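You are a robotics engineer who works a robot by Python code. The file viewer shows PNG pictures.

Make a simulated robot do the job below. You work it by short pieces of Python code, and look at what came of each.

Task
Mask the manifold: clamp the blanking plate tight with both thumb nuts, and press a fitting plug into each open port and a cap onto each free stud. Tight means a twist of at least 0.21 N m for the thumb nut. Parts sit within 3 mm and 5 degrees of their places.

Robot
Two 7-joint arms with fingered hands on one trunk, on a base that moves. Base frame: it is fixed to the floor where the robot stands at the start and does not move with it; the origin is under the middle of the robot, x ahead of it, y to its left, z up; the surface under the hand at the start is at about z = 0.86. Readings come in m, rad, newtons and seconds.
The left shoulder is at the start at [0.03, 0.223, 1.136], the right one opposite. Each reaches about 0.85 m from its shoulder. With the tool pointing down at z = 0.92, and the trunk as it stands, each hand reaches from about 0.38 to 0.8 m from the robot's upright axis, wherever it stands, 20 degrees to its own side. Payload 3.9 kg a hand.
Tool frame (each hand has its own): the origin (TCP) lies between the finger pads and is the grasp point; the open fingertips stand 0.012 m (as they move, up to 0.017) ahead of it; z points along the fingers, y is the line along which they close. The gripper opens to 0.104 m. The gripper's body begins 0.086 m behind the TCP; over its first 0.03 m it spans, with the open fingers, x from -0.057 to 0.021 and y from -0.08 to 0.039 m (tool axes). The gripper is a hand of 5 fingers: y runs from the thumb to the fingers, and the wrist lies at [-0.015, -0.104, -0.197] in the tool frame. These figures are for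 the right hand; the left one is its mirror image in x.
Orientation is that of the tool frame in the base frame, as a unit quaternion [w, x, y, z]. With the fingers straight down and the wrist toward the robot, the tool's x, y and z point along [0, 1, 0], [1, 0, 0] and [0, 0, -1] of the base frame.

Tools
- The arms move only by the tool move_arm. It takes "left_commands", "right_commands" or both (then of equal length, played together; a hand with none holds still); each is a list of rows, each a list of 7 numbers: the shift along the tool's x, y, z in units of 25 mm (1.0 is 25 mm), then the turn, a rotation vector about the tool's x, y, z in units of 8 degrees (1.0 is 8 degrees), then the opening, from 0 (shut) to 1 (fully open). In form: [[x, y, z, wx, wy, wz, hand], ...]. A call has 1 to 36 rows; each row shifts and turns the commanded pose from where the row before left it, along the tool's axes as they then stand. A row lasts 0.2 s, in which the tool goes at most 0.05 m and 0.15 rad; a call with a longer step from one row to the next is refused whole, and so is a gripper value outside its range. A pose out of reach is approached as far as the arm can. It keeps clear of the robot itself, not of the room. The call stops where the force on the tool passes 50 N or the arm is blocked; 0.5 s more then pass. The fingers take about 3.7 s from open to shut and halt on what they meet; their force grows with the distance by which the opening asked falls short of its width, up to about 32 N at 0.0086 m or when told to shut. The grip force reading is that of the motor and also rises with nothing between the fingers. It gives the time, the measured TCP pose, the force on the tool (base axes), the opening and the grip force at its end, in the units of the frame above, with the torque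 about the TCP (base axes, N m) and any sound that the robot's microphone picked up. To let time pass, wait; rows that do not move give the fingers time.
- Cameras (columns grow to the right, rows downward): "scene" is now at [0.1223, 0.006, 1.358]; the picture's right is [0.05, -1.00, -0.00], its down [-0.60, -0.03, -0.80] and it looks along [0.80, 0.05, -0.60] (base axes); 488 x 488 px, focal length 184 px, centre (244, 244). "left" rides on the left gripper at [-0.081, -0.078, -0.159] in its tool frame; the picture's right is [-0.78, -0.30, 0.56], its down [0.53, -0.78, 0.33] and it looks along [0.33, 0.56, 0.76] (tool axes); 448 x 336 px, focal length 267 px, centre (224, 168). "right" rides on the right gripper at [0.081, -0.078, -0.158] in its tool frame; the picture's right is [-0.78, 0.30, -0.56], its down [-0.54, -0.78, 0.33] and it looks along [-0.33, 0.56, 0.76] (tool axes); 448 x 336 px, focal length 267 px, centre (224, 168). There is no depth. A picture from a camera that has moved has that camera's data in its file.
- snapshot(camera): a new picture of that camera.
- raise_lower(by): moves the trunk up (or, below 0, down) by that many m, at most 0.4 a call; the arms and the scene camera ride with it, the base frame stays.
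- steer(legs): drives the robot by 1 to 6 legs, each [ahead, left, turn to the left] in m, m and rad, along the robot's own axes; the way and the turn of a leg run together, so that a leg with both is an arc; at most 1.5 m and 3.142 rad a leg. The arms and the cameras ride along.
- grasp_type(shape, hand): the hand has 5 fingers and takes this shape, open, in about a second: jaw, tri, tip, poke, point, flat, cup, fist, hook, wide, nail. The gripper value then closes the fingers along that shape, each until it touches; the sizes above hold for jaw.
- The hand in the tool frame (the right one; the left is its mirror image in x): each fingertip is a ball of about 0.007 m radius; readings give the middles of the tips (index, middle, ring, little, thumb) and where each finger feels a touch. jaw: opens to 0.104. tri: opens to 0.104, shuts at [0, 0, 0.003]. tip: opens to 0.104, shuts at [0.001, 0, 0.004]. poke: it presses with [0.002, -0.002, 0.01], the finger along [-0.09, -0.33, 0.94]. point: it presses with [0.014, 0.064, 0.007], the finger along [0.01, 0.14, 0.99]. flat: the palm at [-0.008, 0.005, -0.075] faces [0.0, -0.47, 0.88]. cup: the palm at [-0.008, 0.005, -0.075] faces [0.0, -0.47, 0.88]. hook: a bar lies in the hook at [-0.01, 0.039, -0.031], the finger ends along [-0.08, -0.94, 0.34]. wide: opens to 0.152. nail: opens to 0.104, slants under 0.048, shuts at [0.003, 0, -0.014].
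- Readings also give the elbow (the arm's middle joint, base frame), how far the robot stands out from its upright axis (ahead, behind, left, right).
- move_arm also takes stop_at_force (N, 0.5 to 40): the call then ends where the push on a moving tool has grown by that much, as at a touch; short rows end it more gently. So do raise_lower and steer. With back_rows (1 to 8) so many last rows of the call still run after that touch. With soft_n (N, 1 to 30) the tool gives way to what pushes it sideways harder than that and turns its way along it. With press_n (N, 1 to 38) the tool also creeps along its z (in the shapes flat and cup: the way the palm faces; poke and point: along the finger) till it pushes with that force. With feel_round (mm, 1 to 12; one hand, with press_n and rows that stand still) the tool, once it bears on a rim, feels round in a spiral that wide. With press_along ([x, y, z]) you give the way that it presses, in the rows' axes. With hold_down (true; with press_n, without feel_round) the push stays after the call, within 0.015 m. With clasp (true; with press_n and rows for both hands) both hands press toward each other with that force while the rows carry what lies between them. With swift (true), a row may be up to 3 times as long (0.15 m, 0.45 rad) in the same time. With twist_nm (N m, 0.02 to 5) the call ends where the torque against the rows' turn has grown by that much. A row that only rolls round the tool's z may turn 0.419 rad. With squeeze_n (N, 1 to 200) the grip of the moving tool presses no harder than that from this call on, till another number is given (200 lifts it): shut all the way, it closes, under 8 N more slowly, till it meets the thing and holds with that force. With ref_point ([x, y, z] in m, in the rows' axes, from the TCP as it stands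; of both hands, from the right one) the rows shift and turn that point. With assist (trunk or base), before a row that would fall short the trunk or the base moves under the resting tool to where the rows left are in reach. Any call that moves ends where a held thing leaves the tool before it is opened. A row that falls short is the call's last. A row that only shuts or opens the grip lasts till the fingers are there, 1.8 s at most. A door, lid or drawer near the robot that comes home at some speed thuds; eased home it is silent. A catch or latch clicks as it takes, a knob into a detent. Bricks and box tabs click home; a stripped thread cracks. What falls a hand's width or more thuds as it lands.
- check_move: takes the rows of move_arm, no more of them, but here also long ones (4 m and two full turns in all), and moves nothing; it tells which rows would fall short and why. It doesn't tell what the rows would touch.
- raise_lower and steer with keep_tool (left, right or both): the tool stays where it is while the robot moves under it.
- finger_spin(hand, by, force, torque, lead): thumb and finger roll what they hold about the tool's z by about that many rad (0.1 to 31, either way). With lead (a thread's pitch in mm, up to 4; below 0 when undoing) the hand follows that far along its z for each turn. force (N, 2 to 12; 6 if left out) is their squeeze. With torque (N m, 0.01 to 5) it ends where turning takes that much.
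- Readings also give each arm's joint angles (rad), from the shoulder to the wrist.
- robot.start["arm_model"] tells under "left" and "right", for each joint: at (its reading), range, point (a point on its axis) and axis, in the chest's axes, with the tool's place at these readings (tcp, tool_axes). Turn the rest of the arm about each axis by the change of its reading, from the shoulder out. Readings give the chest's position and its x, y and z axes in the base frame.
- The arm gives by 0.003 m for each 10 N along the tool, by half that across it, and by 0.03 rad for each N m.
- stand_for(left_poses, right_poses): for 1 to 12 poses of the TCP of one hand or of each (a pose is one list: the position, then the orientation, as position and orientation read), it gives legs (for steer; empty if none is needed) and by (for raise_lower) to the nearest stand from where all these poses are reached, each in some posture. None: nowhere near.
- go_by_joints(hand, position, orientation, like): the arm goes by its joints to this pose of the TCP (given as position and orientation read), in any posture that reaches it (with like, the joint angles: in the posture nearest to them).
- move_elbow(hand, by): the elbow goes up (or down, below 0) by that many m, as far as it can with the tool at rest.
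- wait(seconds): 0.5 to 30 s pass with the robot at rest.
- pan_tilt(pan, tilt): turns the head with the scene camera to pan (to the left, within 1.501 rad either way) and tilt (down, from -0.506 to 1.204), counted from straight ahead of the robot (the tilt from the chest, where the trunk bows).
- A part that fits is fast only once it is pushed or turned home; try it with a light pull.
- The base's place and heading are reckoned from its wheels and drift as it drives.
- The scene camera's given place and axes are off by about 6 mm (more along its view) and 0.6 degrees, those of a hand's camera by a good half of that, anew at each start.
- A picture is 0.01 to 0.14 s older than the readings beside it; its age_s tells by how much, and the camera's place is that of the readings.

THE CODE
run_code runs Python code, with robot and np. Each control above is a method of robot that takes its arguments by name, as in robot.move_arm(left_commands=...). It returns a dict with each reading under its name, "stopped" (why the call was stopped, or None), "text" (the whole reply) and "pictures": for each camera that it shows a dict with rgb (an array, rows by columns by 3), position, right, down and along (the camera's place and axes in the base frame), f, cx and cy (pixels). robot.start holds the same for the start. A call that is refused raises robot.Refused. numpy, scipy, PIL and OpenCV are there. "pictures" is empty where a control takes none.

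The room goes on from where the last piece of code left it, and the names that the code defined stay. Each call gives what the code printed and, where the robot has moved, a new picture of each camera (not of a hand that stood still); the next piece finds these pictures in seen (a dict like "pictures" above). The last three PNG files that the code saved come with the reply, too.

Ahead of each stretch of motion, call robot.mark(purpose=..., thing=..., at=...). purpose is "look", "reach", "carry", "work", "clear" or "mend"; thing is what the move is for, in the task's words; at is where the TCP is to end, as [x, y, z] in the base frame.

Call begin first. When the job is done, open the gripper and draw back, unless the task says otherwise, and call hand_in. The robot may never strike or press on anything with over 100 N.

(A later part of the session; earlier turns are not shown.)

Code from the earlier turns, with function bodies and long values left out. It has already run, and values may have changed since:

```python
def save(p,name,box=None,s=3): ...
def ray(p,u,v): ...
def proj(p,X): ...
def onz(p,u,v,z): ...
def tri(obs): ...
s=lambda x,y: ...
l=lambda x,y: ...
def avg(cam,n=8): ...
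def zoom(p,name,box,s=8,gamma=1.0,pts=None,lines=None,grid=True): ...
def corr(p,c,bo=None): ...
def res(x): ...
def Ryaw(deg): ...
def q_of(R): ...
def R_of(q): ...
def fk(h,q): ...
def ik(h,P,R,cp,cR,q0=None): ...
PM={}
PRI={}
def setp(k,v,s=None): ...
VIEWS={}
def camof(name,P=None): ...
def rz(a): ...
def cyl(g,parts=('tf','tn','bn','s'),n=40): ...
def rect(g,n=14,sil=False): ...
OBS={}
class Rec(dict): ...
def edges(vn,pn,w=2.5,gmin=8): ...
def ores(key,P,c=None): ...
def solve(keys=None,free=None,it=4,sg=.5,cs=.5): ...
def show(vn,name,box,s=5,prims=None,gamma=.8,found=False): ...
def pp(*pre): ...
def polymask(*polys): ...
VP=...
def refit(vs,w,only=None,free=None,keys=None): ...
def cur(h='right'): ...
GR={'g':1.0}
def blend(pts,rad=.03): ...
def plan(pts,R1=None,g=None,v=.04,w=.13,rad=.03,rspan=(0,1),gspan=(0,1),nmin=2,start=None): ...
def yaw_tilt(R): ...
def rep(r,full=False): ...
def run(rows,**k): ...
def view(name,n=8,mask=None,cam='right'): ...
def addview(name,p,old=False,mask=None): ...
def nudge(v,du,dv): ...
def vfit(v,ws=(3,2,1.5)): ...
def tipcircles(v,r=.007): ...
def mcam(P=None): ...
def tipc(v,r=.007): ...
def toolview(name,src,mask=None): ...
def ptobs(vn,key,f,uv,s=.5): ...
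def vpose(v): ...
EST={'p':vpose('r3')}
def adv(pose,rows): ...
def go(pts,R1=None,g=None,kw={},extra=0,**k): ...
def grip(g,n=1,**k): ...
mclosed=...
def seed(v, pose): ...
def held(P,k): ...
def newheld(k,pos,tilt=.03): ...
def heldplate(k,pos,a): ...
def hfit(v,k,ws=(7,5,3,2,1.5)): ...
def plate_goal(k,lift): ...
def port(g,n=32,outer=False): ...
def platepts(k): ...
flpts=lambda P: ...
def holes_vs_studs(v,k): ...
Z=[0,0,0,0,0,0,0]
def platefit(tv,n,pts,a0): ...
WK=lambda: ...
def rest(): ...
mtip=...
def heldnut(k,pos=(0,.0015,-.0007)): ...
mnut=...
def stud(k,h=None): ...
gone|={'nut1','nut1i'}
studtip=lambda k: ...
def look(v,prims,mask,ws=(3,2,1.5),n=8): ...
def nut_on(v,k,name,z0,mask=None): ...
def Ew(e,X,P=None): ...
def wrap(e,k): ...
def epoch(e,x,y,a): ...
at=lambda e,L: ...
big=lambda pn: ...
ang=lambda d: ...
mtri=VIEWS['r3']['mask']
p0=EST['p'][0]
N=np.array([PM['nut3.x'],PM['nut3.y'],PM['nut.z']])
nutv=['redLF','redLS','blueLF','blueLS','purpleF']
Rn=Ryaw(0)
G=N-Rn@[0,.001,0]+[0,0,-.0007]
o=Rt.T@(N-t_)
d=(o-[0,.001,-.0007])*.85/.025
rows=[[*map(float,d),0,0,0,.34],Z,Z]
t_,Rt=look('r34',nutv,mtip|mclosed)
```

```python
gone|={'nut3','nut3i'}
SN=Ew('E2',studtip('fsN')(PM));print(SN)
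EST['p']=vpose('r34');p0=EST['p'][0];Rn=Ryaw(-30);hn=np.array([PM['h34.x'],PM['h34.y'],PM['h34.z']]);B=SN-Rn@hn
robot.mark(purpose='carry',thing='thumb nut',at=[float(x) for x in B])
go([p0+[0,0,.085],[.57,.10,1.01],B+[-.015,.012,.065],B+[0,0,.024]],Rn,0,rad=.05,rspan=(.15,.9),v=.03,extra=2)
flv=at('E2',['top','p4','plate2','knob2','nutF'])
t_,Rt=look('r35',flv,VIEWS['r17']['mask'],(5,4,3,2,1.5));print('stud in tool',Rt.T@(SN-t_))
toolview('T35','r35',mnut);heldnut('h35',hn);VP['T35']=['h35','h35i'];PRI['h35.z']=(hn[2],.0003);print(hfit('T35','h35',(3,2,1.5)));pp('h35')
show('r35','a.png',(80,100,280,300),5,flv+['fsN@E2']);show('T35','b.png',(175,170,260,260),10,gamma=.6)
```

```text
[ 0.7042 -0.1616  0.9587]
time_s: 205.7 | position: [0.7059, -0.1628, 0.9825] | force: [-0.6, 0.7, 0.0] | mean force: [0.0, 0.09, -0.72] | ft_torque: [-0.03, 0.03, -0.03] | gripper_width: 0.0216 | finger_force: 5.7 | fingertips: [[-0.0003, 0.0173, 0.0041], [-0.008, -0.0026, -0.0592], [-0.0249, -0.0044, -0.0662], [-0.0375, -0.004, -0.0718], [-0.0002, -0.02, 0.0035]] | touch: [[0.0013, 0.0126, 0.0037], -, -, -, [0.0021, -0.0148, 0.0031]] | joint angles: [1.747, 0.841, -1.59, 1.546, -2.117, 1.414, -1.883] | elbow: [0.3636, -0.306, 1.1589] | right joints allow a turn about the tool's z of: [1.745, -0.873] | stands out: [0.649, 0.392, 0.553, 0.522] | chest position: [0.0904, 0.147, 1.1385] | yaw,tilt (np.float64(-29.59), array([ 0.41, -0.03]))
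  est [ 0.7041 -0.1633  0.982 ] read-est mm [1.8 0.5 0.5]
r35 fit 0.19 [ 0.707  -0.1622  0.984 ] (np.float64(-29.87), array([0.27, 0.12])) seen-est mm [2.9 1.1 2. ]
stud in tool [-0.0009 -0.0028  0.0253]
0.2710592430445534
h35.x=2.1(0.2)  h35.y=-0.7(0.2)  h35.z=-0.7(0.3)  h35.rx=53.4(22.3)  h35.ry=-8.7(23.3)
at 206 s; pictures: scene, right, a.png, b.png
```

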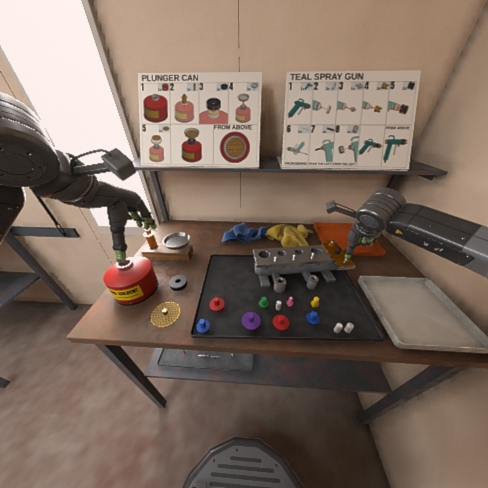

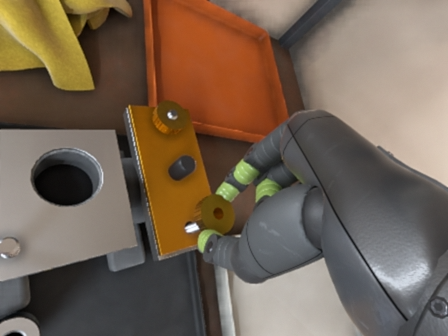

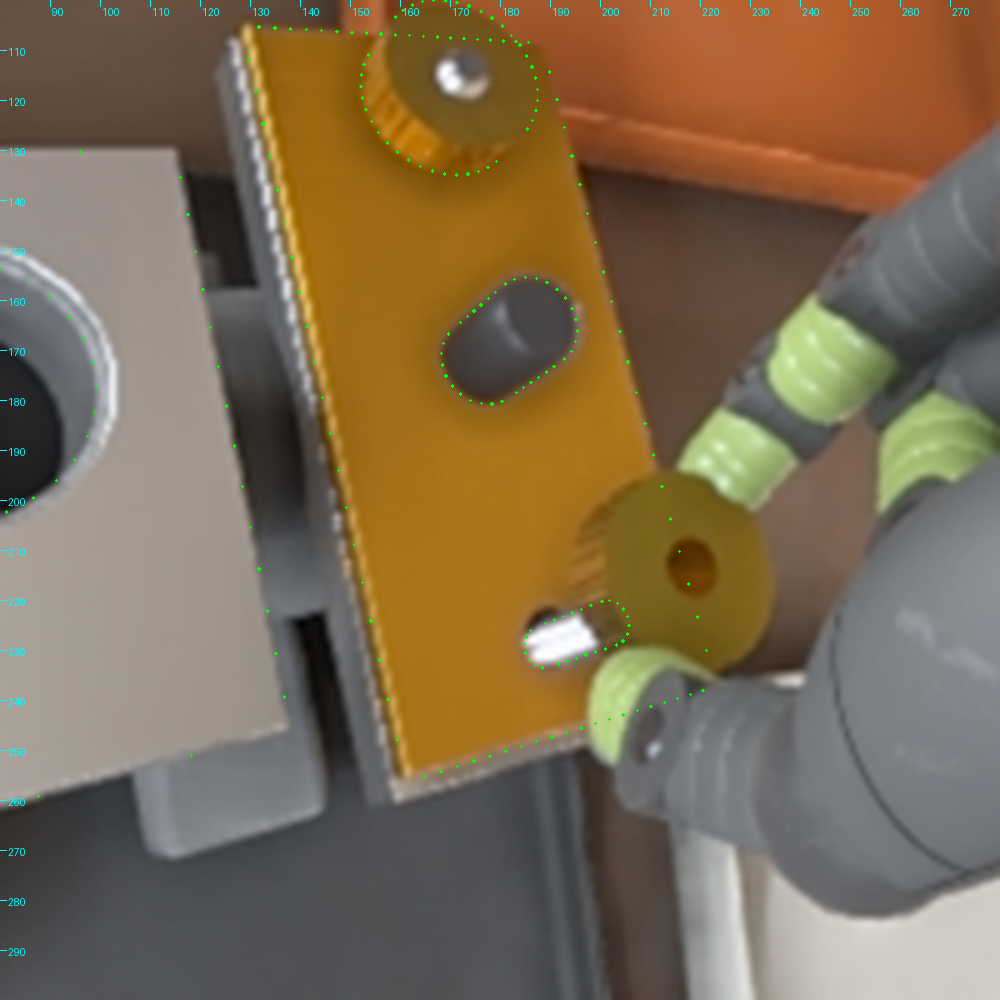

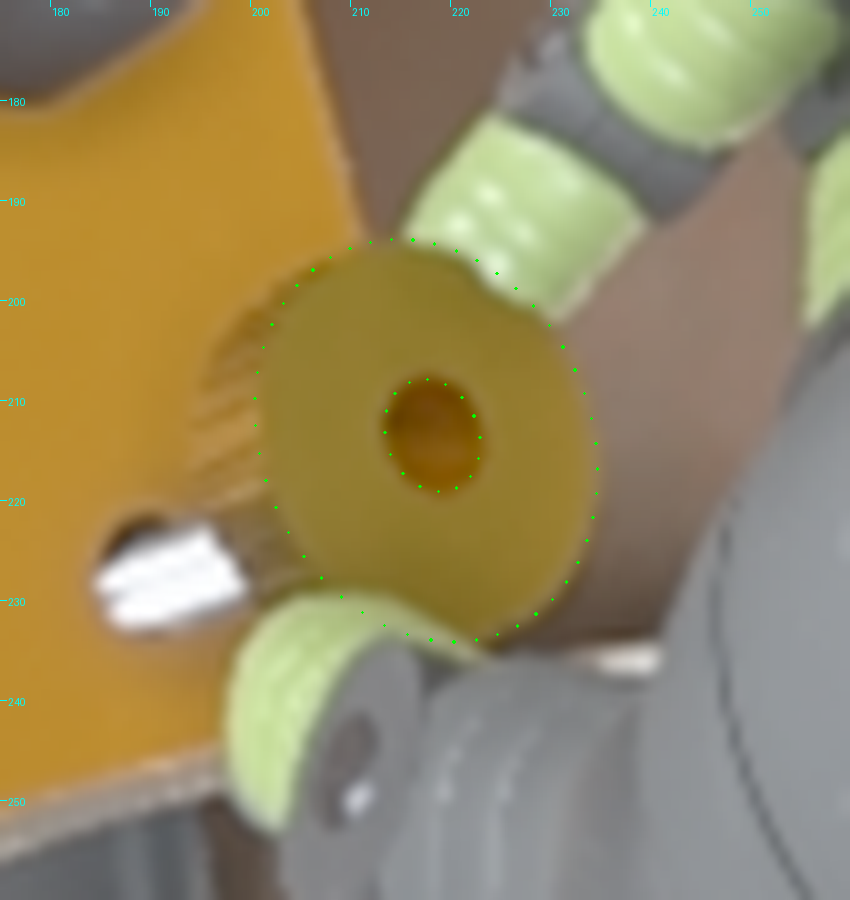

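```python
hn=np.array([.002,-.001,-.0007]);B=SN-Rn@hn
EST['p']=vpose('r35')
go([B+[0,0,.018]],Rn,0,v=.004,extra=1)
t_,Rt=look('r36',flv,VIEWS['r17']['mask']);o=Rt.T@(SN-t_);print('stud in tool',o)
assert np.linalg.norm((o-hn)[:2])<.002
EST['p']=(t_,Rt)
rows=plan([B+[0,0,.0165]],Rn,0,start=EST['p'])
rows+=plan([B+[0,0,-.004]],Rn,0,start=adv(EST['p'],rows),v=.0015)
r=run(rows,stop_at_force=2.5);EST['p']=cur() if r['stopped'] else adv(EST['p'],rows)
t_,Rt=look('r37',flv,VIEWS['r17']['mask'],(4,3,2,1.5));print('stud in tool',Rt.T@(SN-t_))
show('r37','a.png',(150,150,270,280),8,flv+['fsN@E2'],gamma=.6)
```

```text
time_s: 206.8 | position: [0.7035, -0.164, 0.9741] | force: [0.4, -0.1, -1.5] | ft_torque: [0.0, -0.03, 0.02] | gripper_width: 0.0217 | finger_force: 5.8 | fingertips: [[-0.0003, 0.0173, 0.0041], [-0.008, -0.0026, -0.0592], [-0.0249, -0.0044, -0.0662], [-0.0375, -0.004, -0.0718], [-0.0002, -0.02, 0.0035]] | touch: [[0.0022, 0.0128, 0.0041], -, -, -, [0.0024, -0.0157, 0.0028]] | joint angles: [1.735, 0.853, -1.593, 1.56, -2.129, 1.401, -1.873] | elbow: [0.3626, -0.3081, 1.156] | right joints allow a turn about the tool's z of: [1.745, -0.873] | stands out: [0.646, 0.392, 0.553, 0.525] | chest position: [0.0904, 0.147, 1.1385] | yaw,tilt (np.float64(-29.49), array([0.51, 0.03]))
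  est [ 0.7041 -0.1638  0.976 ] read-est mm [-0.6 -0.2 -1.9]
r36 fit 0.24 [ 0.7045 -0.1641  0.9759] (np.float64(-29.84), array([0.28, 0.14])) seen-est mm [ 0.5 -0.3 -0.1]
stud in tool [ 0.0019 -0.0016  0.0172]
time_s: 210.7 | position: [0.7034, -0.1631, 0.9588] | force: [0.9, -0.4, 0.8] | ft_torque: [0.01, 0.0, 0.04] | gripper_width: 0.0216 | finger_force: 5.8 | fingertips: [[-0.0003, 0.0173, 0.0041], [-0.008, -0.0026, -0.0592], [-0.0249, -0.0044, -0.0662], [-0.0375, -0.004, -0.0718], [-0.0002, -0.02, 0.0035]] | touch: [[0.001, 0.0126, 0.0042], -, -, -, [0.0024, -0.0152, 0.0029]] | joint angles: [1.707, 0.85, -1.604, 1.559, -2.143, 1.382, -1.861] | elbow: [0.3614, -0.3051, 1.1509] | right joints allow a turn about the tool's z of: [1.745, -0.873] | stands out: [0.646, 0.392, 0.553, 0.524] | chest position: [0.0901, 0.1471, 1.1385] | stopped in row 17 (right hand): the force on the tool changed by as much as was asked; the commanded pose now lies on the row's line, as far along as the tool got | yaw,tilt (np.float64(-29.59), array([-0.1 , -0.06]))
r37 fit 0.28 [ 0.704  -0.1633  0.9587] (np.float64(-29.83), array([-0.16,  0.06])) seen-est mm [ 0.6 -0.2 -0.1]
stud in tool [ 0.0016 -0.0006 -0.    ]
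at 211 s; pictures: scene, right, a.png
```

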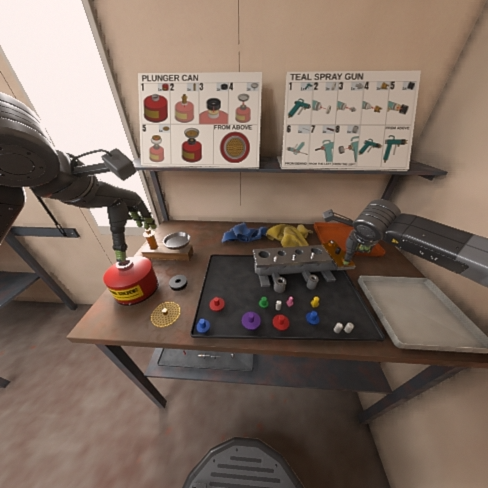

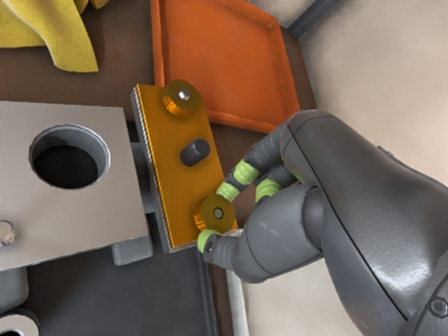

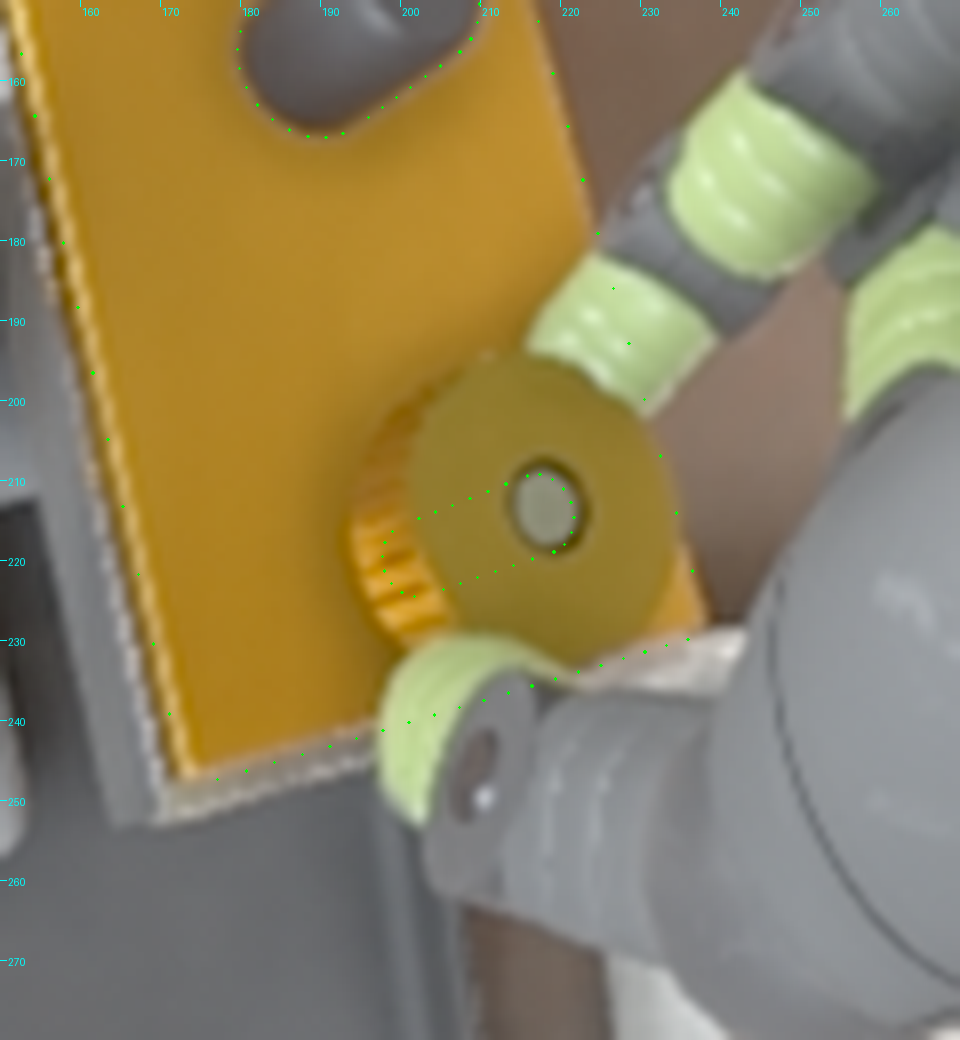

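```python
robot.mark(purpose='work',thing='thumb nut',at=[float(SN[0]),float(SN[1]),.955])
r=rep(robot.finger_spin(hand='right',by=2.0,force=6,torque=.08,lead=1.8))
run([[.075,-.06,0,0,0,0,.34]])
r=rep(robot.finger_spin(hand='right',by=11.5,force=6,torque=.08,lead=1.8))
EST['p']=cur()
t_,Rt=look('r38',flv,VIEWS['r17']['mask'],(4,3,2,1.5));print('stud in tool',Rt.T@(SN-t_))
show('r38','a.png',(140,70,270,280),6,['nutF@E2','nutN@E2'],gamma=.6)
```

```text
time_s: 219.5 | position: [0.704, -0.1644, 0.958] | force: [0.5, -0.2, 0.1] | ft_torque: [-0.02, 0.01, 0.03] | gripper_width: 0.027 | finger_force: 0.1 | fingertips: [[0.0083, 0.02, 0.0036], [-0.0085, -0.0037, -0.0518], [-0.0256, -0.0054, -0.0588], [-0.0371, -0.0062, -0.0645], [-0.0074, -0.0223, 0.0029]] | joint angles: [1.707, 0.848, -1.604, 1.555, -2.143, 1.386, -1.855] | elbow: [0.3614, -0.3051, 1.1509] | stands out: [0.652, 0.392, 0.553, 0.524] | chest position: [0.0903, 0.147, 1.1385] | fingers rolled: 2.025 | strokes: 4 | yaw,tilt (np.float64(-30.0), array([-0.2 , -0.11]))
time_s: 220.3 | position: [0.7028, -0.1621, 0.9574] | force: [0.5, 0.2, -0.3] | ft_torque: [0.04, 0.0, 0.03] | gripper_width: 0.033 | finger_force: 0.0 | fingertips: [[0.0014, 0.0256, 0.0044], [-0.0086, -0.0029, -0.047], [-0.0259, -0.0059, -0.0552], [-0.0367, -0.0076, -0.062], [-0.001, -0.0266, 0.0033]] | joint angles: [1.705, 0.845, -1.604, 1.557, -2.145, 1.389, -1.85] | elbow: [0.3613, -0.3065, 1.1491] | right joints allow a turn about the tool's z of: [1.745, -0.873] | stands out: [0.651, 0.392, 0.553, 0.523] | chest position: [0.0903, 0.147, 1.1385] | yaw,tilt (np.float64(-30.0), array([-0.2 , -0.11]))
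time_s: 258.7 | position: [0.7037, -0.1632, 0.954] | force: [0.1, -1.1, -0.3] | mean force: [0.35, -0.24, 0.12] | ft_torque: [0.0, 0.0, 0.03] | gripper_width: 0.0241 | finger_force: 0.0 | fingertips: [[0.0088, 0.0196, 0.004], [-0.0092, -0.0033, -0.051], [-0.025, -0.0061, -0.058], [-0.0365, -0.0064, -0.0656], [-0.0091, -0.0207, 0.0029]] | joint angles: [1.7, 0.846, -1.606, 1.557, -2.149, 1.384, -1.847] | elbow: [0.3616, -0.3059, 1.1486] | stands out: [0.651, 0.392, 0.553, 0.523] | chest position: [0.0903, 0.147, 1.1385] | fingers rolled: 11.589 | strokes: 18 | yaw,tilt (np.float64(-30.0), array([-0.2 , -0.11]))
r38 fit 0.26 [ 0.7048 -0.1626  0.9547] (np.float64(-30.17), array([-0.23,  0.16])) seen-est mm [1.1 0.6 0.7]
stud in tool [ 0.0006 -0.001  -0.004 ]
at 259 s; pictures: scene, right, a.png
```

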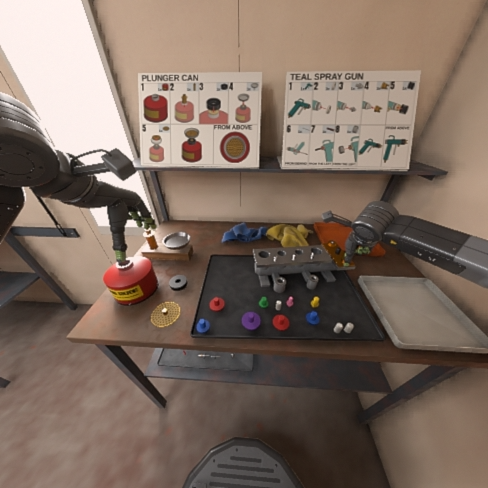

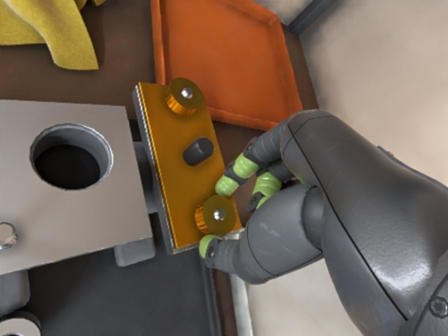

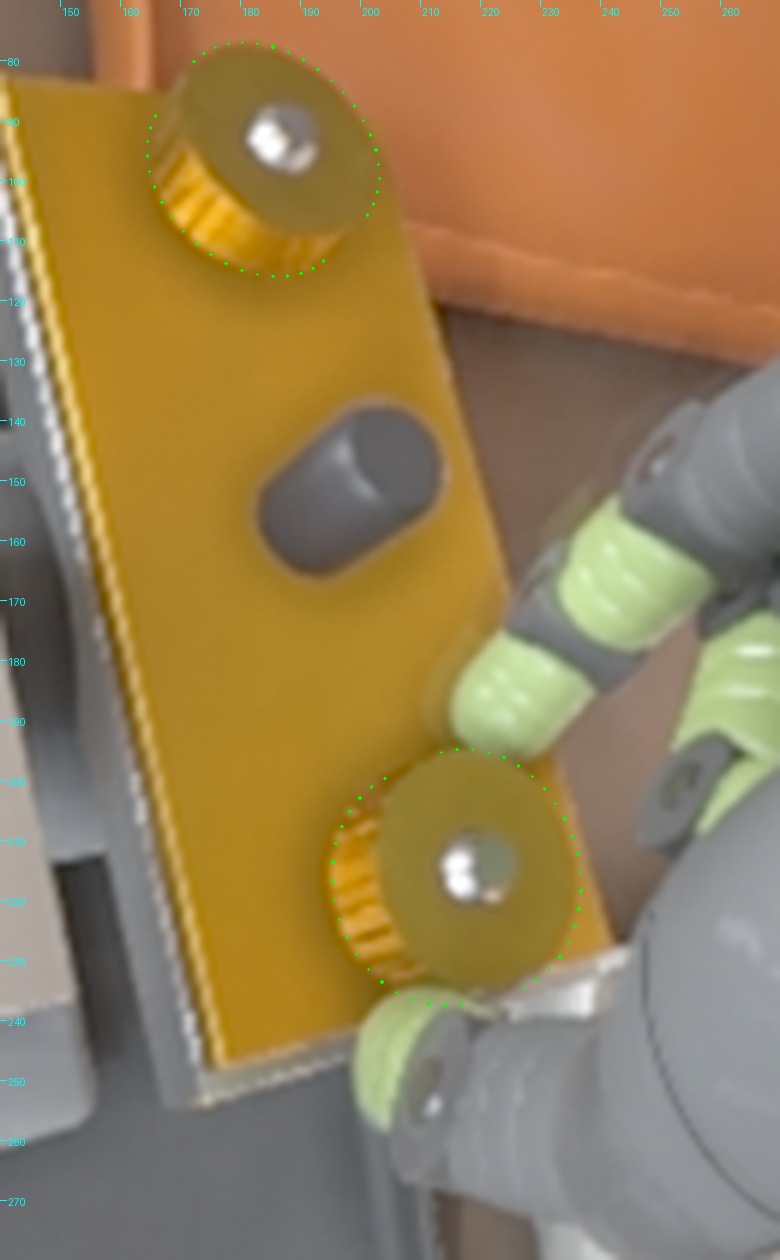

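```python
for pn in ('nutN@E2','nutF@E2'): edges('r38',pn,1.5,gmin=5)
z0=PM['nutF.z'];solve([('r38','nutN@E2'),('r38','nutF@E2')],lambda n:n in('nutN.z','nutF.z'));pp('nutN','nutF');PM['nutF.z']=z0;OBS.pop(('r38','nutN@E2'))
r=rep(robot.finger_spin(hand='right',by=7,force=6,torque=.07,lead=0.2))
EST['p']=cur()
t_,Rt=look('r39',flv,VIEWS['r17']['mask'],(4,3,2,1.5));print('stud in tool',Rt.T@(SN-t_))
show('r39','a.png',(140,70,270,280),6,['nutF@E2','nutN@E2'],gamma=.6)
```

```text
nutN.z=955.7(0.4)
nutF.z=956.2(0.2)
time_s: 265.9 | position: [0.7037, -0.163, 0.9541] | force: [0.1, 0.0, 0.1] | mean force: [-0.42, -0.21, 0.1] | ft_torque: [-0.01, 0.0, 0.0] | gripper_width: 0.0295 | finger_force: 0.0 | fingertips: [[-0.0001, 0.0222, 0.004], [-0.0082, -0.0048, -0.0503], [-0.025, -0.0061, -0.058], [-0.0369, -0.007, -0.0645], [-0.0009, -0.0241, 0.0028]] | joint angles: [1.7, 0.846, -1.606, 1.557, -2.149, 1.384, -1.847] | elbow: [0.3616, -0.3059, 1.1486] | stands out: [0.649, 0.392, 0.552, 0.523] | chest position: [0.0903, 0.1469, 1.1385] | fingers rolled: 1.187 | strokes: 2 | stopped: the twist at the wrist rose to the torque asked for | yaw,tilt (np.float64(-30.0), array([-0.2 , -0.11]))
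r39 fit 0.25 [ 0.7049 -0.1626  0.9547] (np.float64(-30.09), array([-0.25,  0.16])) seen-est mm [1.2 0.4 0.6]
stud in tool [ 0.0006 -0.0011 -0.004 ]
at 266 s; pictures: scene, a.png
```

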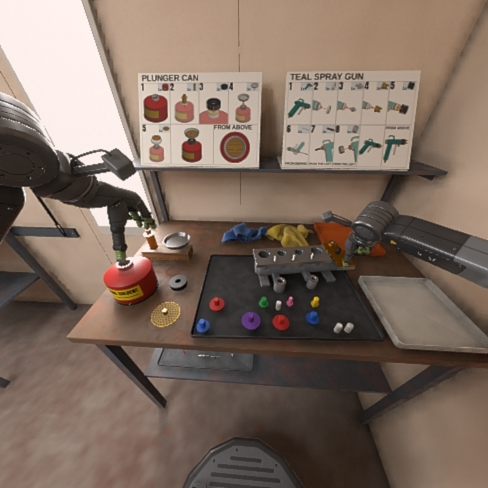

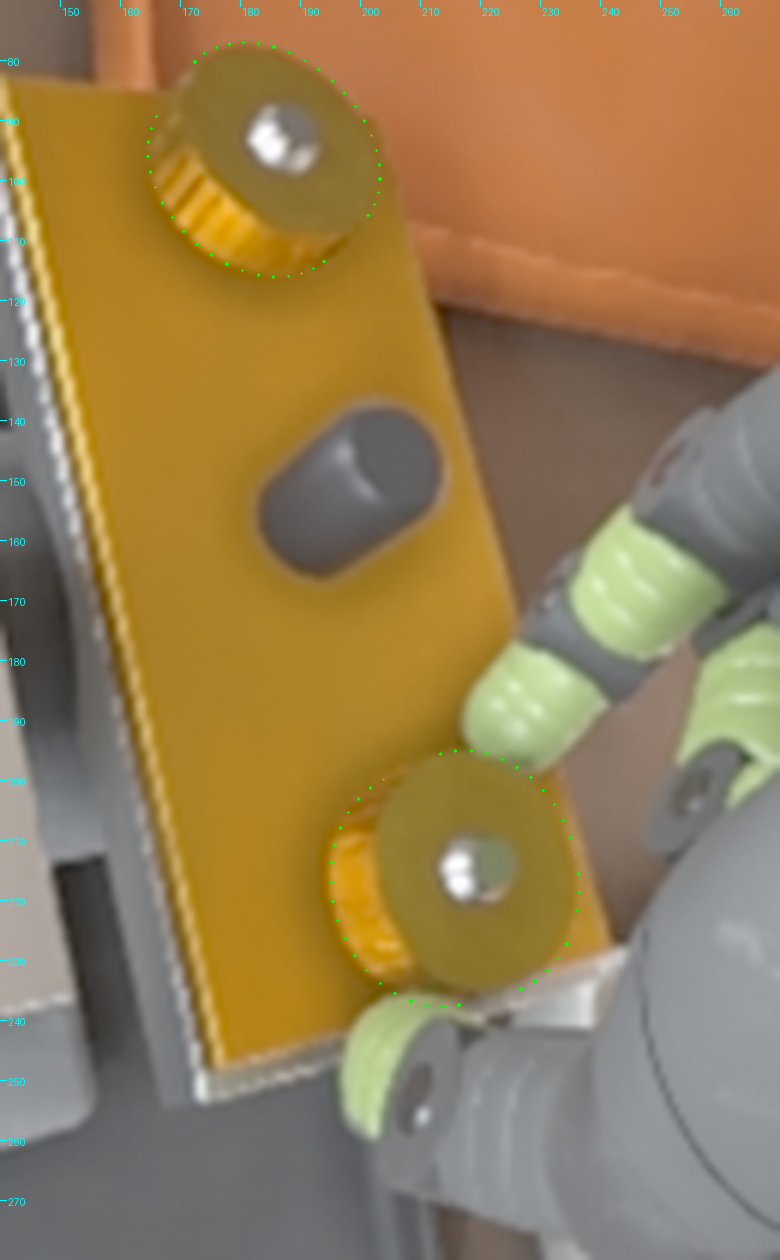

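```python
EST['p']=vpose('r39');Rw_=Ryaw(-27);hc=np.array([0,.0015,0]);Gt=np.r_[SN[:2],.9552]-Rw_@hc
robot.mark(purpose='reach',thing='thumb nut',at=[float(x) for x in Gt]);GR['g']=.34
go([EST['p'][0]+[0,0,.016],Gt+[0,0,.027]],Rw_,.45,v=.012)
rep(robot.grasp_type(shape='tri',hand='right'));GR['g']=1
rows=[[0,0,0,0,0,0,.5]];GR['g']=.5
rows+=plan([Gt+[0,0,.021]],Rw_,.35,start=EST['p'],nmin=4);GR['g']=.35
rows+=plan([Gt],Rw_,.34,start=adv(EST['p'],rows),v=.005)
r=run(rows,stop_at_force=4);EST['p']=adv(EST['p'],rows)
flv2=flv+['nutN@E2']
t_,Rt=look('r40',flv2,mtri,(4,3,2,1.5));o=Rt.T@(SN-t_);print('stud in tool',o)
show('r40','a.png',(140,120,270,280),7)
```

```text
time_s: 267.3 | position: [0.701, -0.1593, 0.9811] | force: [-0.2, 0.2, 0.2] | ft_torque: [0.05, 0.01, 0.02] | gripper_width: 0.0451 | finger_force: 0.0 | fingertips: [[0.0003, 0.0296, 0.0041], [-0.0095, -0.0034, -0.0474], [-0.0246, -0.0071, -0.0552], [-0.0363, -0.0078, -0.0618], [0.0002, -0.0311, 0.0028]] | joint angles: [1.742, 0.859, -1.583, 1.578, -2.115, 1.4, -1.918] | elbow: [0.3601, -0.3089, 1.1602] | right joints allow a turn about the tool's z of: [1.745, -0.698] | stands out: [0.652, 0.392, 0.553, 0.526] | chest position: [0.0903, 0.1469, 1.1385] | yaw,tilt (np.float64(-26.81), array([ 0.08, -0.35]))
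  est [ 0.7029 -0.1609  0.9822] read-est mm [-1.9  1.6 -1.1]
time_s: 268.2 | position: [0.7011, -0.1591, 0.9811] | force: [0.5, -0.4, -0.5] | ft_torque: [-0.01, 0.02, 0.02] | gripper_width: 0.0947 | finger_force: 0.1 | fingertips: [[0.0085, 0.0567, 0.0028], [-0.0088, 0.0538, 0.004], [-0.0246, -0.0071, -0.0552], [-0.0363, -0.0078, -0.0618], [0.0004, -0.0588, 0.0027]] | joint angles: [1.742, 0.859, -1.583, 1.576, -2.115, 1.4, -1.918] | elbow: [0.3587, -0.3086, 1.1576] | stands out: [0.667, 0.392, 0.553, 0.525] | chest position: [0.0903, 0.147, 1.1385] | yaw,tilt (np.float64(-26.81), array([ 0.08, -0.35]))
time_s: 272.1 | position: [0.7009, -0.1581, 0.9538] | force: [0.8, -0.2, 0.5] | ft_torque: [-0.02, -0.05, 0.0] | gripper_width: 0.037 | finger_force: 0.0 | fingertips: [[0.0076, 0.0247, 0.0053], [-0.0085, 0.0243, 0.0039], [-0.0255, -0.0075, -0.0563], [-0.0363, -0.0078, -0.0618], [0.0002, -0.0255, 0.0034]] | joint angles: [1.696, 0.859, -1.6, 1.581, -2.152, 1.358, -1.887] | elbow: [0.3624, -0.3097, 1.1501] | right joints allow a turn about the tool's z of: [1.745, -0.698] | stands out: [0.656, 0.392, 0.553, 0.526] | chest position: [0.0902, 0.147, 1.1385] | yaw,tilt (np.float64(-26.81), array([ 0.08, -0.35]))
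r40 fit 0.29 [ 0.7025 -0.1589  0.9555] (np.float64(-26.84), array([ 0.05, -0.12])) seen-est mm [-0.4  2.   0.3]
stud in tool [-0.0016  0.0027 -0.0032]
at 272 s; pictures: scene, right, a.png
```

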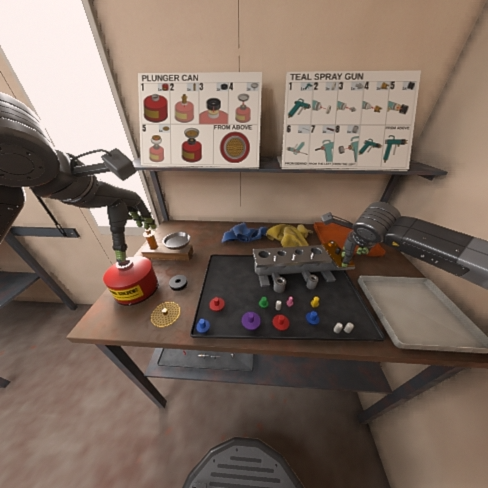

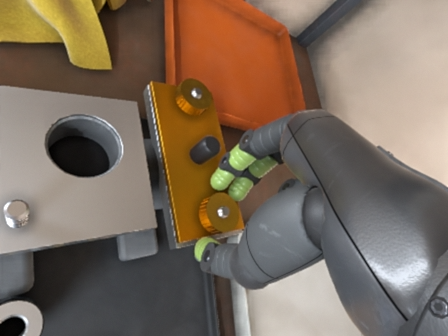

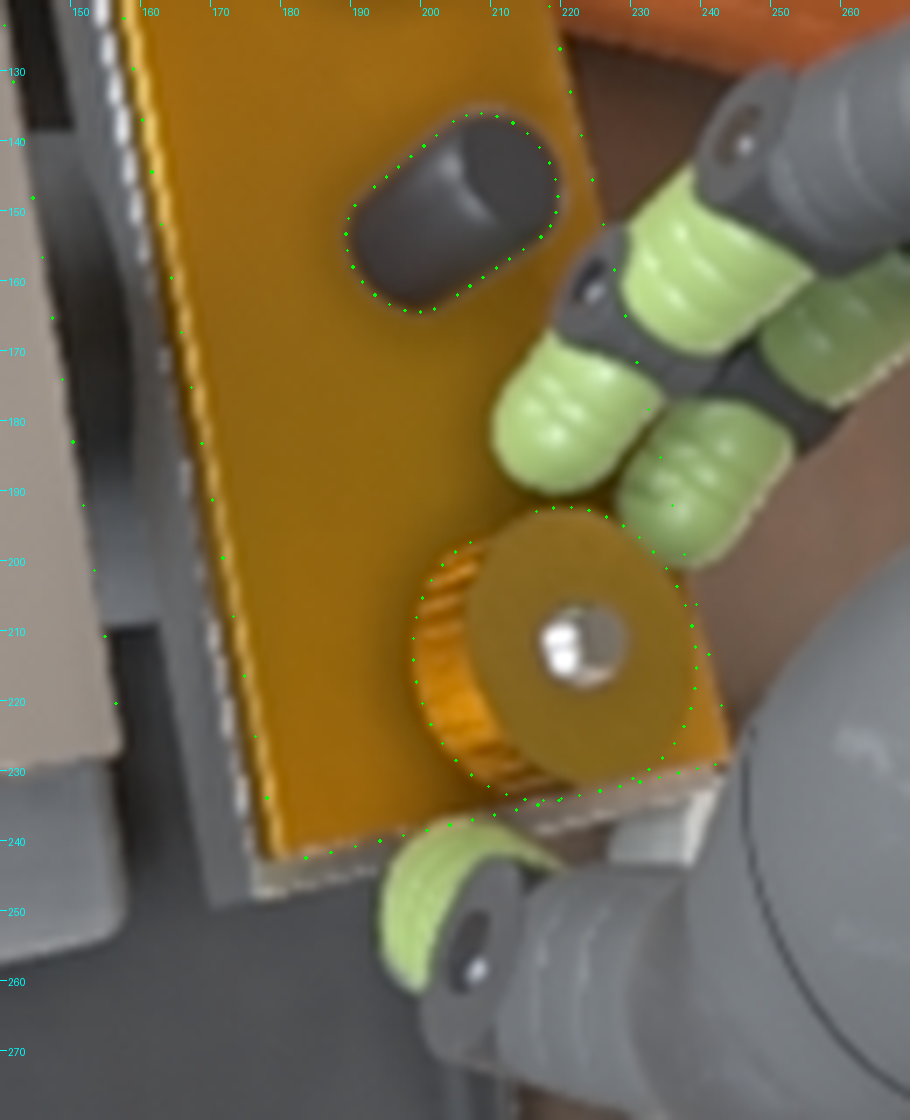

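```python
def tighten(o,maxdeg,goal=.30):
    d=(o[:2]-[0,.0022])/.025
    run([[float(d[0]),float(d[1]),0,0,0,0,.30],Z,Z,Z],squeeze_n=27)
    tq=0;tot=0;log=[]
    while tot<maxdeg:
        n=7 if tq<.2 else 4
        r=run([[0,0,0,0,0,2/8,0]]*n,twist_nm=float(max(.07,goal+.03-tq)),ref_point=[0,.005,0]);tot+=2*n
        tq=r['right_ft_torque'][2];log.append(tq);th=r['right_fingertips'][4]
        if tq>=goal-.015 or abs(th[0])>.006 or np.linalg.norm(r['right_force'][:2])>7: break
    grip(.38,1);return log
robot.mark(purpose='work',thing='thumb nut',at=[float(x) for x in Gt])
print(tighten(o,62));EST['p']=cur()
t_,Rt=look('r41',flv2,mtri,(4,3,2,1.5));o=Rt.T@(SN-t_);print('stud in tool',o)
show('r41','a.png',(70,100,270,300),6)
```

```text
time_s: 274.2 | position: [0.7013, -0.1606, 0.9534] | force: [-0.3, 0.3, 0.2] | mean force: [-0.09, 0.37, 0.05] | ft_torque: [-0.03, 0.01, -0.02] | gripper_width: 0.0199 | finger_force: 27.2 | fingertips: [[0.0085, 0.0167, 0.0033], [-0.0099, 0.0157, 0.003], [-0.0232, -0.0059, -0.0631], [-0.036, -0.0079, -0.0682], [0.0009, -0.0171, 0.002]] | touch: [[0.0069, 0.013, 0.0029], [-0.0086, 0.0125, 0.0038], -, -, [0.0005, -0.0115, 0.0022]] | joint angles: [1.695, 0.864, -1.6, 1.583, -2.152, 1.356, -1.888] | elbow: [0.3589, -0.3087, 1.1481] | right joints allow a turn about the tool's z of: [1.745, -0.698] | stands out: [0.649, 0.392, 0.553, 0.527] | chest position: [0.0905, 0.147, 1.1385] | yaw,tilt (np.float64(-26.81), array([ 0.08, -0.35]))
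time_s: 275.9 | position: [0.702, -0.1612, 0.9543] | force: [0.4, 0.0, -0.7] | ft_torque: [-0.01, 0.01, 0.1] | gripper_width: 0.0186 | finger_force: 27.0 | fingertips: [[0.0099, 0.0156, 0.0035], [-0.0074, 0.0162, 0.0032], [-0.0255, -0.0036, -0.0659], [-0.0374, -0.0061, -0.0718], [-0.0029, -0.0174, 0.0021]] | touch: [[0.0068, 0.0126, 0.0032], [-0.0066, 0.0122, 0.0049], -, -, [-0.0025, -0.0126, 0.0015]] | joint angles: [1.698, 0.791, -1.604, 1.532, -2.176, 1.51, -1.676] | elbow: [0.3784, -0.2945, 1.1497] | right joints allow a turn about the tool's z of: [1.571, -1.047] | stands out: [0.648, 0.392, 0.553, 0.51] | chest position: [0.0906, 0.1469, 1.1385] | yaw,tilt (np.float64(-40.46), array([-0.22, -0.35]))
time_s: 277.6 | position: [0.7026, -0.1597, 0.9543] | force: [-2.5, 0.7, -0.9] | ft_torque: [-0.01, 0.0, 0.26] | gripper_width: 0.0181 | finger_force: 27.3 | fingertips: [[0.009, 0.0166, 0.0028], [-0.0105, 0.0161, 0.0039], [-0.0255, -0.0036, -0.0659], [-0.0374, -0.0061, -0.0718], [-0.0029, -0.0174, 0.0021]] | touch: [[0.0056, 0.013, 0.0022], [-0.0084, 0.0119, 0.0047], -, -, [-0.0019, -0.0128, 0.0023]] | joint angles: [1.695, 0.709, -1.606, 1.45, -2.178, 1.653, -1.478] | elbow: [0.3903, -0.2716, 1.1498] | right joints allow a turn about the tool's z of: [1.222, -1.222] | stands out: [0.644, 0.392, 0.553, 0.489] | chest position: [0.0901, 0.1472, 1.1385] | yaw,tilt (np.float64(-54.25), array([-0.11, -0.4 ]))
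time_s: 278.8 | position: [0.703, -0.1594, 0.954] | force: [-3.2, 0.5, -0.1] | ft_torque: [0.01, -0.03, 0.35] | gripper_width: 0.0178 | finger_force: 26.9 | fingertips: [[0.0099, 0.0164, 0.0025], [-0.0097, 0.0164, 0.0029], [-0.0255, -0.0036, -0.0659], [-0.0374, -0.0061, -0.0718], [-0.0023, -0.0171, 0.002]] | touch: [[0.0086, 0.0135, 0.0026], [-0.0071, 0.0131, 0.0034], -, -, [0.0, -0.0112, 0.0016]] | joint angles: [1.691, 0.663, -1.604, 1.396, -2.171, 1.73, -1.375] | elbow: [0.403, -0.2606, 1.1493] | right joints allow a turn about the tool's z of: [1.047, -1.396] | stands out: [0.641, 0.392, 0.553, 0.478] | chest position: [0.09, 0.147, 1.1385] | yaw,tilt (np.float64(-62.34), array([-0.  , -0.47]))
time_s: 280.6 | position: [0.7033, -0.1589, 0.9538] | force: [0.4, 1.5, 0.4] | mean force: [-1.96, -0.63, -0.42] | ft_torque: [0.02, 0.03, -0.04] | gripper_width: 0.0404 | finger_force: 0.0 | fingertips: [[0.0096, 0.027, 0.0038], [-0.0084, 0.0268, 0.0039], [-0.0251, -0.0077, -0.0566], [-0.0358, -0.0081, -0.062], [-0.0001, -0.0283, 0.0027]] | joint angles: [1.693, 0.658, -1.602, 1.389, -2.169, 1.735, -1.37] | elbow: [0.399, -0.2598, 1.1475] | right joints allow a turn about the tool's z of: [1.047, -1.396] | stands out: [0.644, 0.392, 0.553, 0.476] | chest position: [0.0905, 0.1473, 1.1385] | yaw,tilt (np.float64(-62.82), array([ 0.16, -0.67]))
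[0.1, 0.26, 0.35]
r41 fit 0.24 [ 0.7048 -0.1592  0.9555] (np.float64(-62.73), array([-0.03, -0.49])) seen-est mm [ 1.5 -0.3  1.7]
stud in tool [-0.0016  0.0018 -0.0032]
at 281 s; pictures: scene, right, a.png
```

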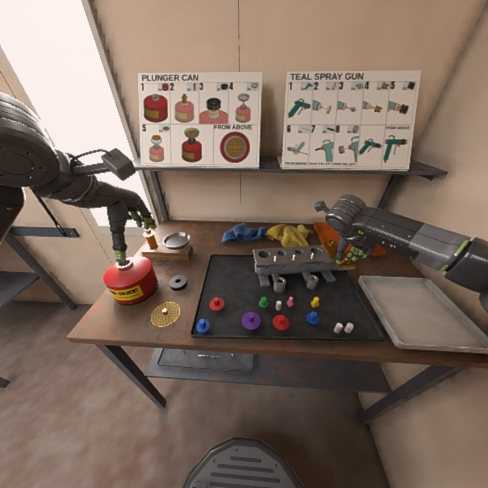

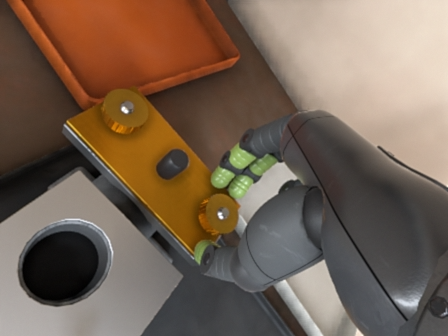

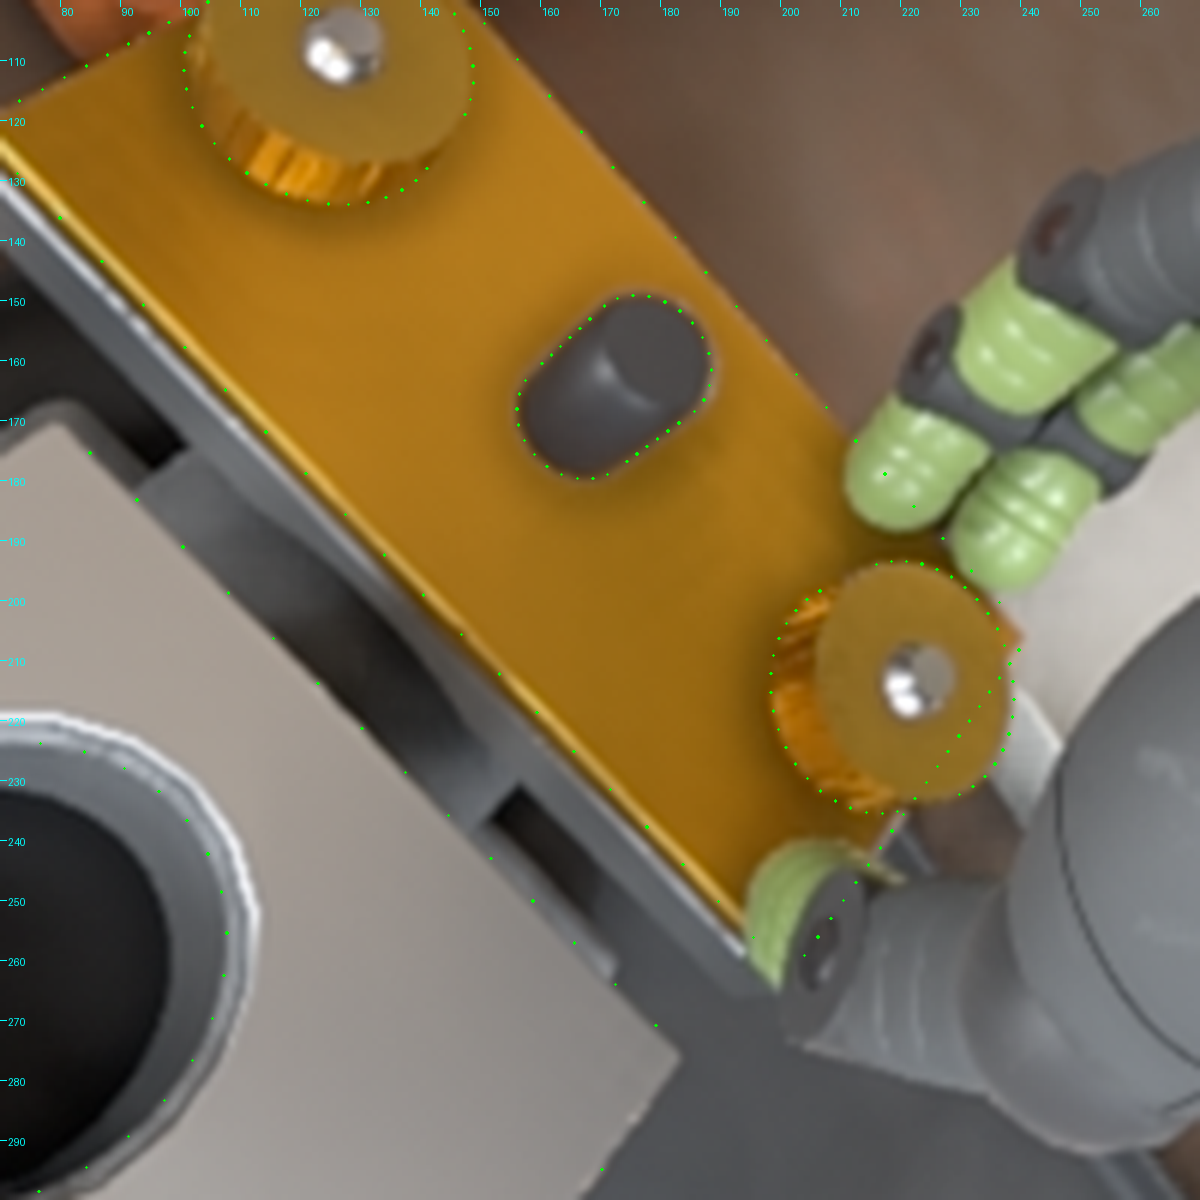

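```python
SF2=Ew('E2',studtip('fsF')(PM));Rw_=Ryaw(-20);Gt=np.r_[SF2[:2],.9556]-Rw_@[0,.002,0]
robot.mark(purpose='reach',thing='thumb nut',at=[float(x) for x in Gt])
EST['p']=vpose('r41');p0=EST['p'][0];GR['g']=.38
go([p0+[0,0,.042],Gt+[0,0,.042],Gt+[0,0,.02]],Rw_,.35,v=.02,rspan=(.15,.9),rad=.02)
t_,Rt=look('r42',flv,mtri,(4,3,2,1.5));print('stud in tool',Rt.T@(SF2-t_));EST['p']=(t_,Rt)
go([Gt+[0,0,.012],Gt],Rw_,.35,v=.005,kw=dict(stop_at_force=4))
t_,Rt=look('r43',flv,mtri,(4,3,2,1.5));o=Rt.T@(SF2-t_);print('stud in tool',o)
show('r43','a.png',(140,160,270,310),6)
```

```text
time_s: 283.0 | position: [0.7973, -0.1459, 0.9739] | force: [0.6, -0.4, 0.3] | ft_torque: [-0.02, 0.01, -0.01] | gripper_width: 0.0368 | finger_force: 0.0 | fingertips: [[0.0091, 0.0248, 0.0043], [-0.0093, 0.025, 0.0038], [-0.025, -0.0072, -0.055], [-0.0358, -0.0081, -0.062], [0.0002, -0.0262, 0.0028]] | joint angles: [1.691, 0.597, -1.541, 1.058, -2.053, 1.208, -2.251] | elbow: [0.414, -0.2411, 1.1498] | right joints allow a turn about the tool's z of: [0.873, -0.524] | stands out: [0.754, 0.391, 0.553, 0.455] | chest position: [0.0908, 0.1472, 1.1385] | yaw,tilt (np.float64(-20.04), array([0., 0.]))
  est [ 0.7973 -0.1444  0.9756] read-est mm [ 0.  -1.5 -1.7]
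r42 fit 0.14 [ 0.7982 -0.1454  0.9745] (np.float64(-19.95), array([0.1 , 0.02])) seen-est mm [ 0.9 -1.  -1.1]
stud in tool [0.0006 0.0008 0.0158]
time_s: 284.7 | position: [0.7951, -0.1435, 0.9558] | force: [-0.3, -0.3, 1.0] | ft_torque: [0.01, -0.02, -0.01] | gripper_width: 0.0368 | finger_force: 0.1 | fingertips: [[0.0091, 0.0248, 0.0043], [-0.0093, 0.025, 0.0038], [-0.025, -0.0072, -0.055], [-0.0358, -0.0081, -0.062], [0.0002, -0.0262, 0.0028]] | joint angles: [1.663, 0.604, -1.55, 1.082, -2.072, 1.185, -2.218] | elbow: [0.4131, -0.2421, 1.1414] | right joints allow a turn about the tool's z of: [0.873, -0.524] | stands out: [0.752, 0.391, 0.553, 0.458] | chest position: [0.0907, 0.1472, 1.1385] | yaw,tilt (np.float64(-20.04), array([ 0.07, -0.09]))
  est [ 0.7973 -0.1444  0.9556] read-est mm [-2.2  0.9  0.2]
r43 fit 0.14 [ 0.7958 -0.1433  0.956 ] (np.float64(-20.0), array([ 0.08, -0.01])) seen-est mm [-1.4  1.1  0.4]
stud in tool [-0.0006  0.0037 -0.0027]
at 285 s; pictures: scene, right, a.png
```

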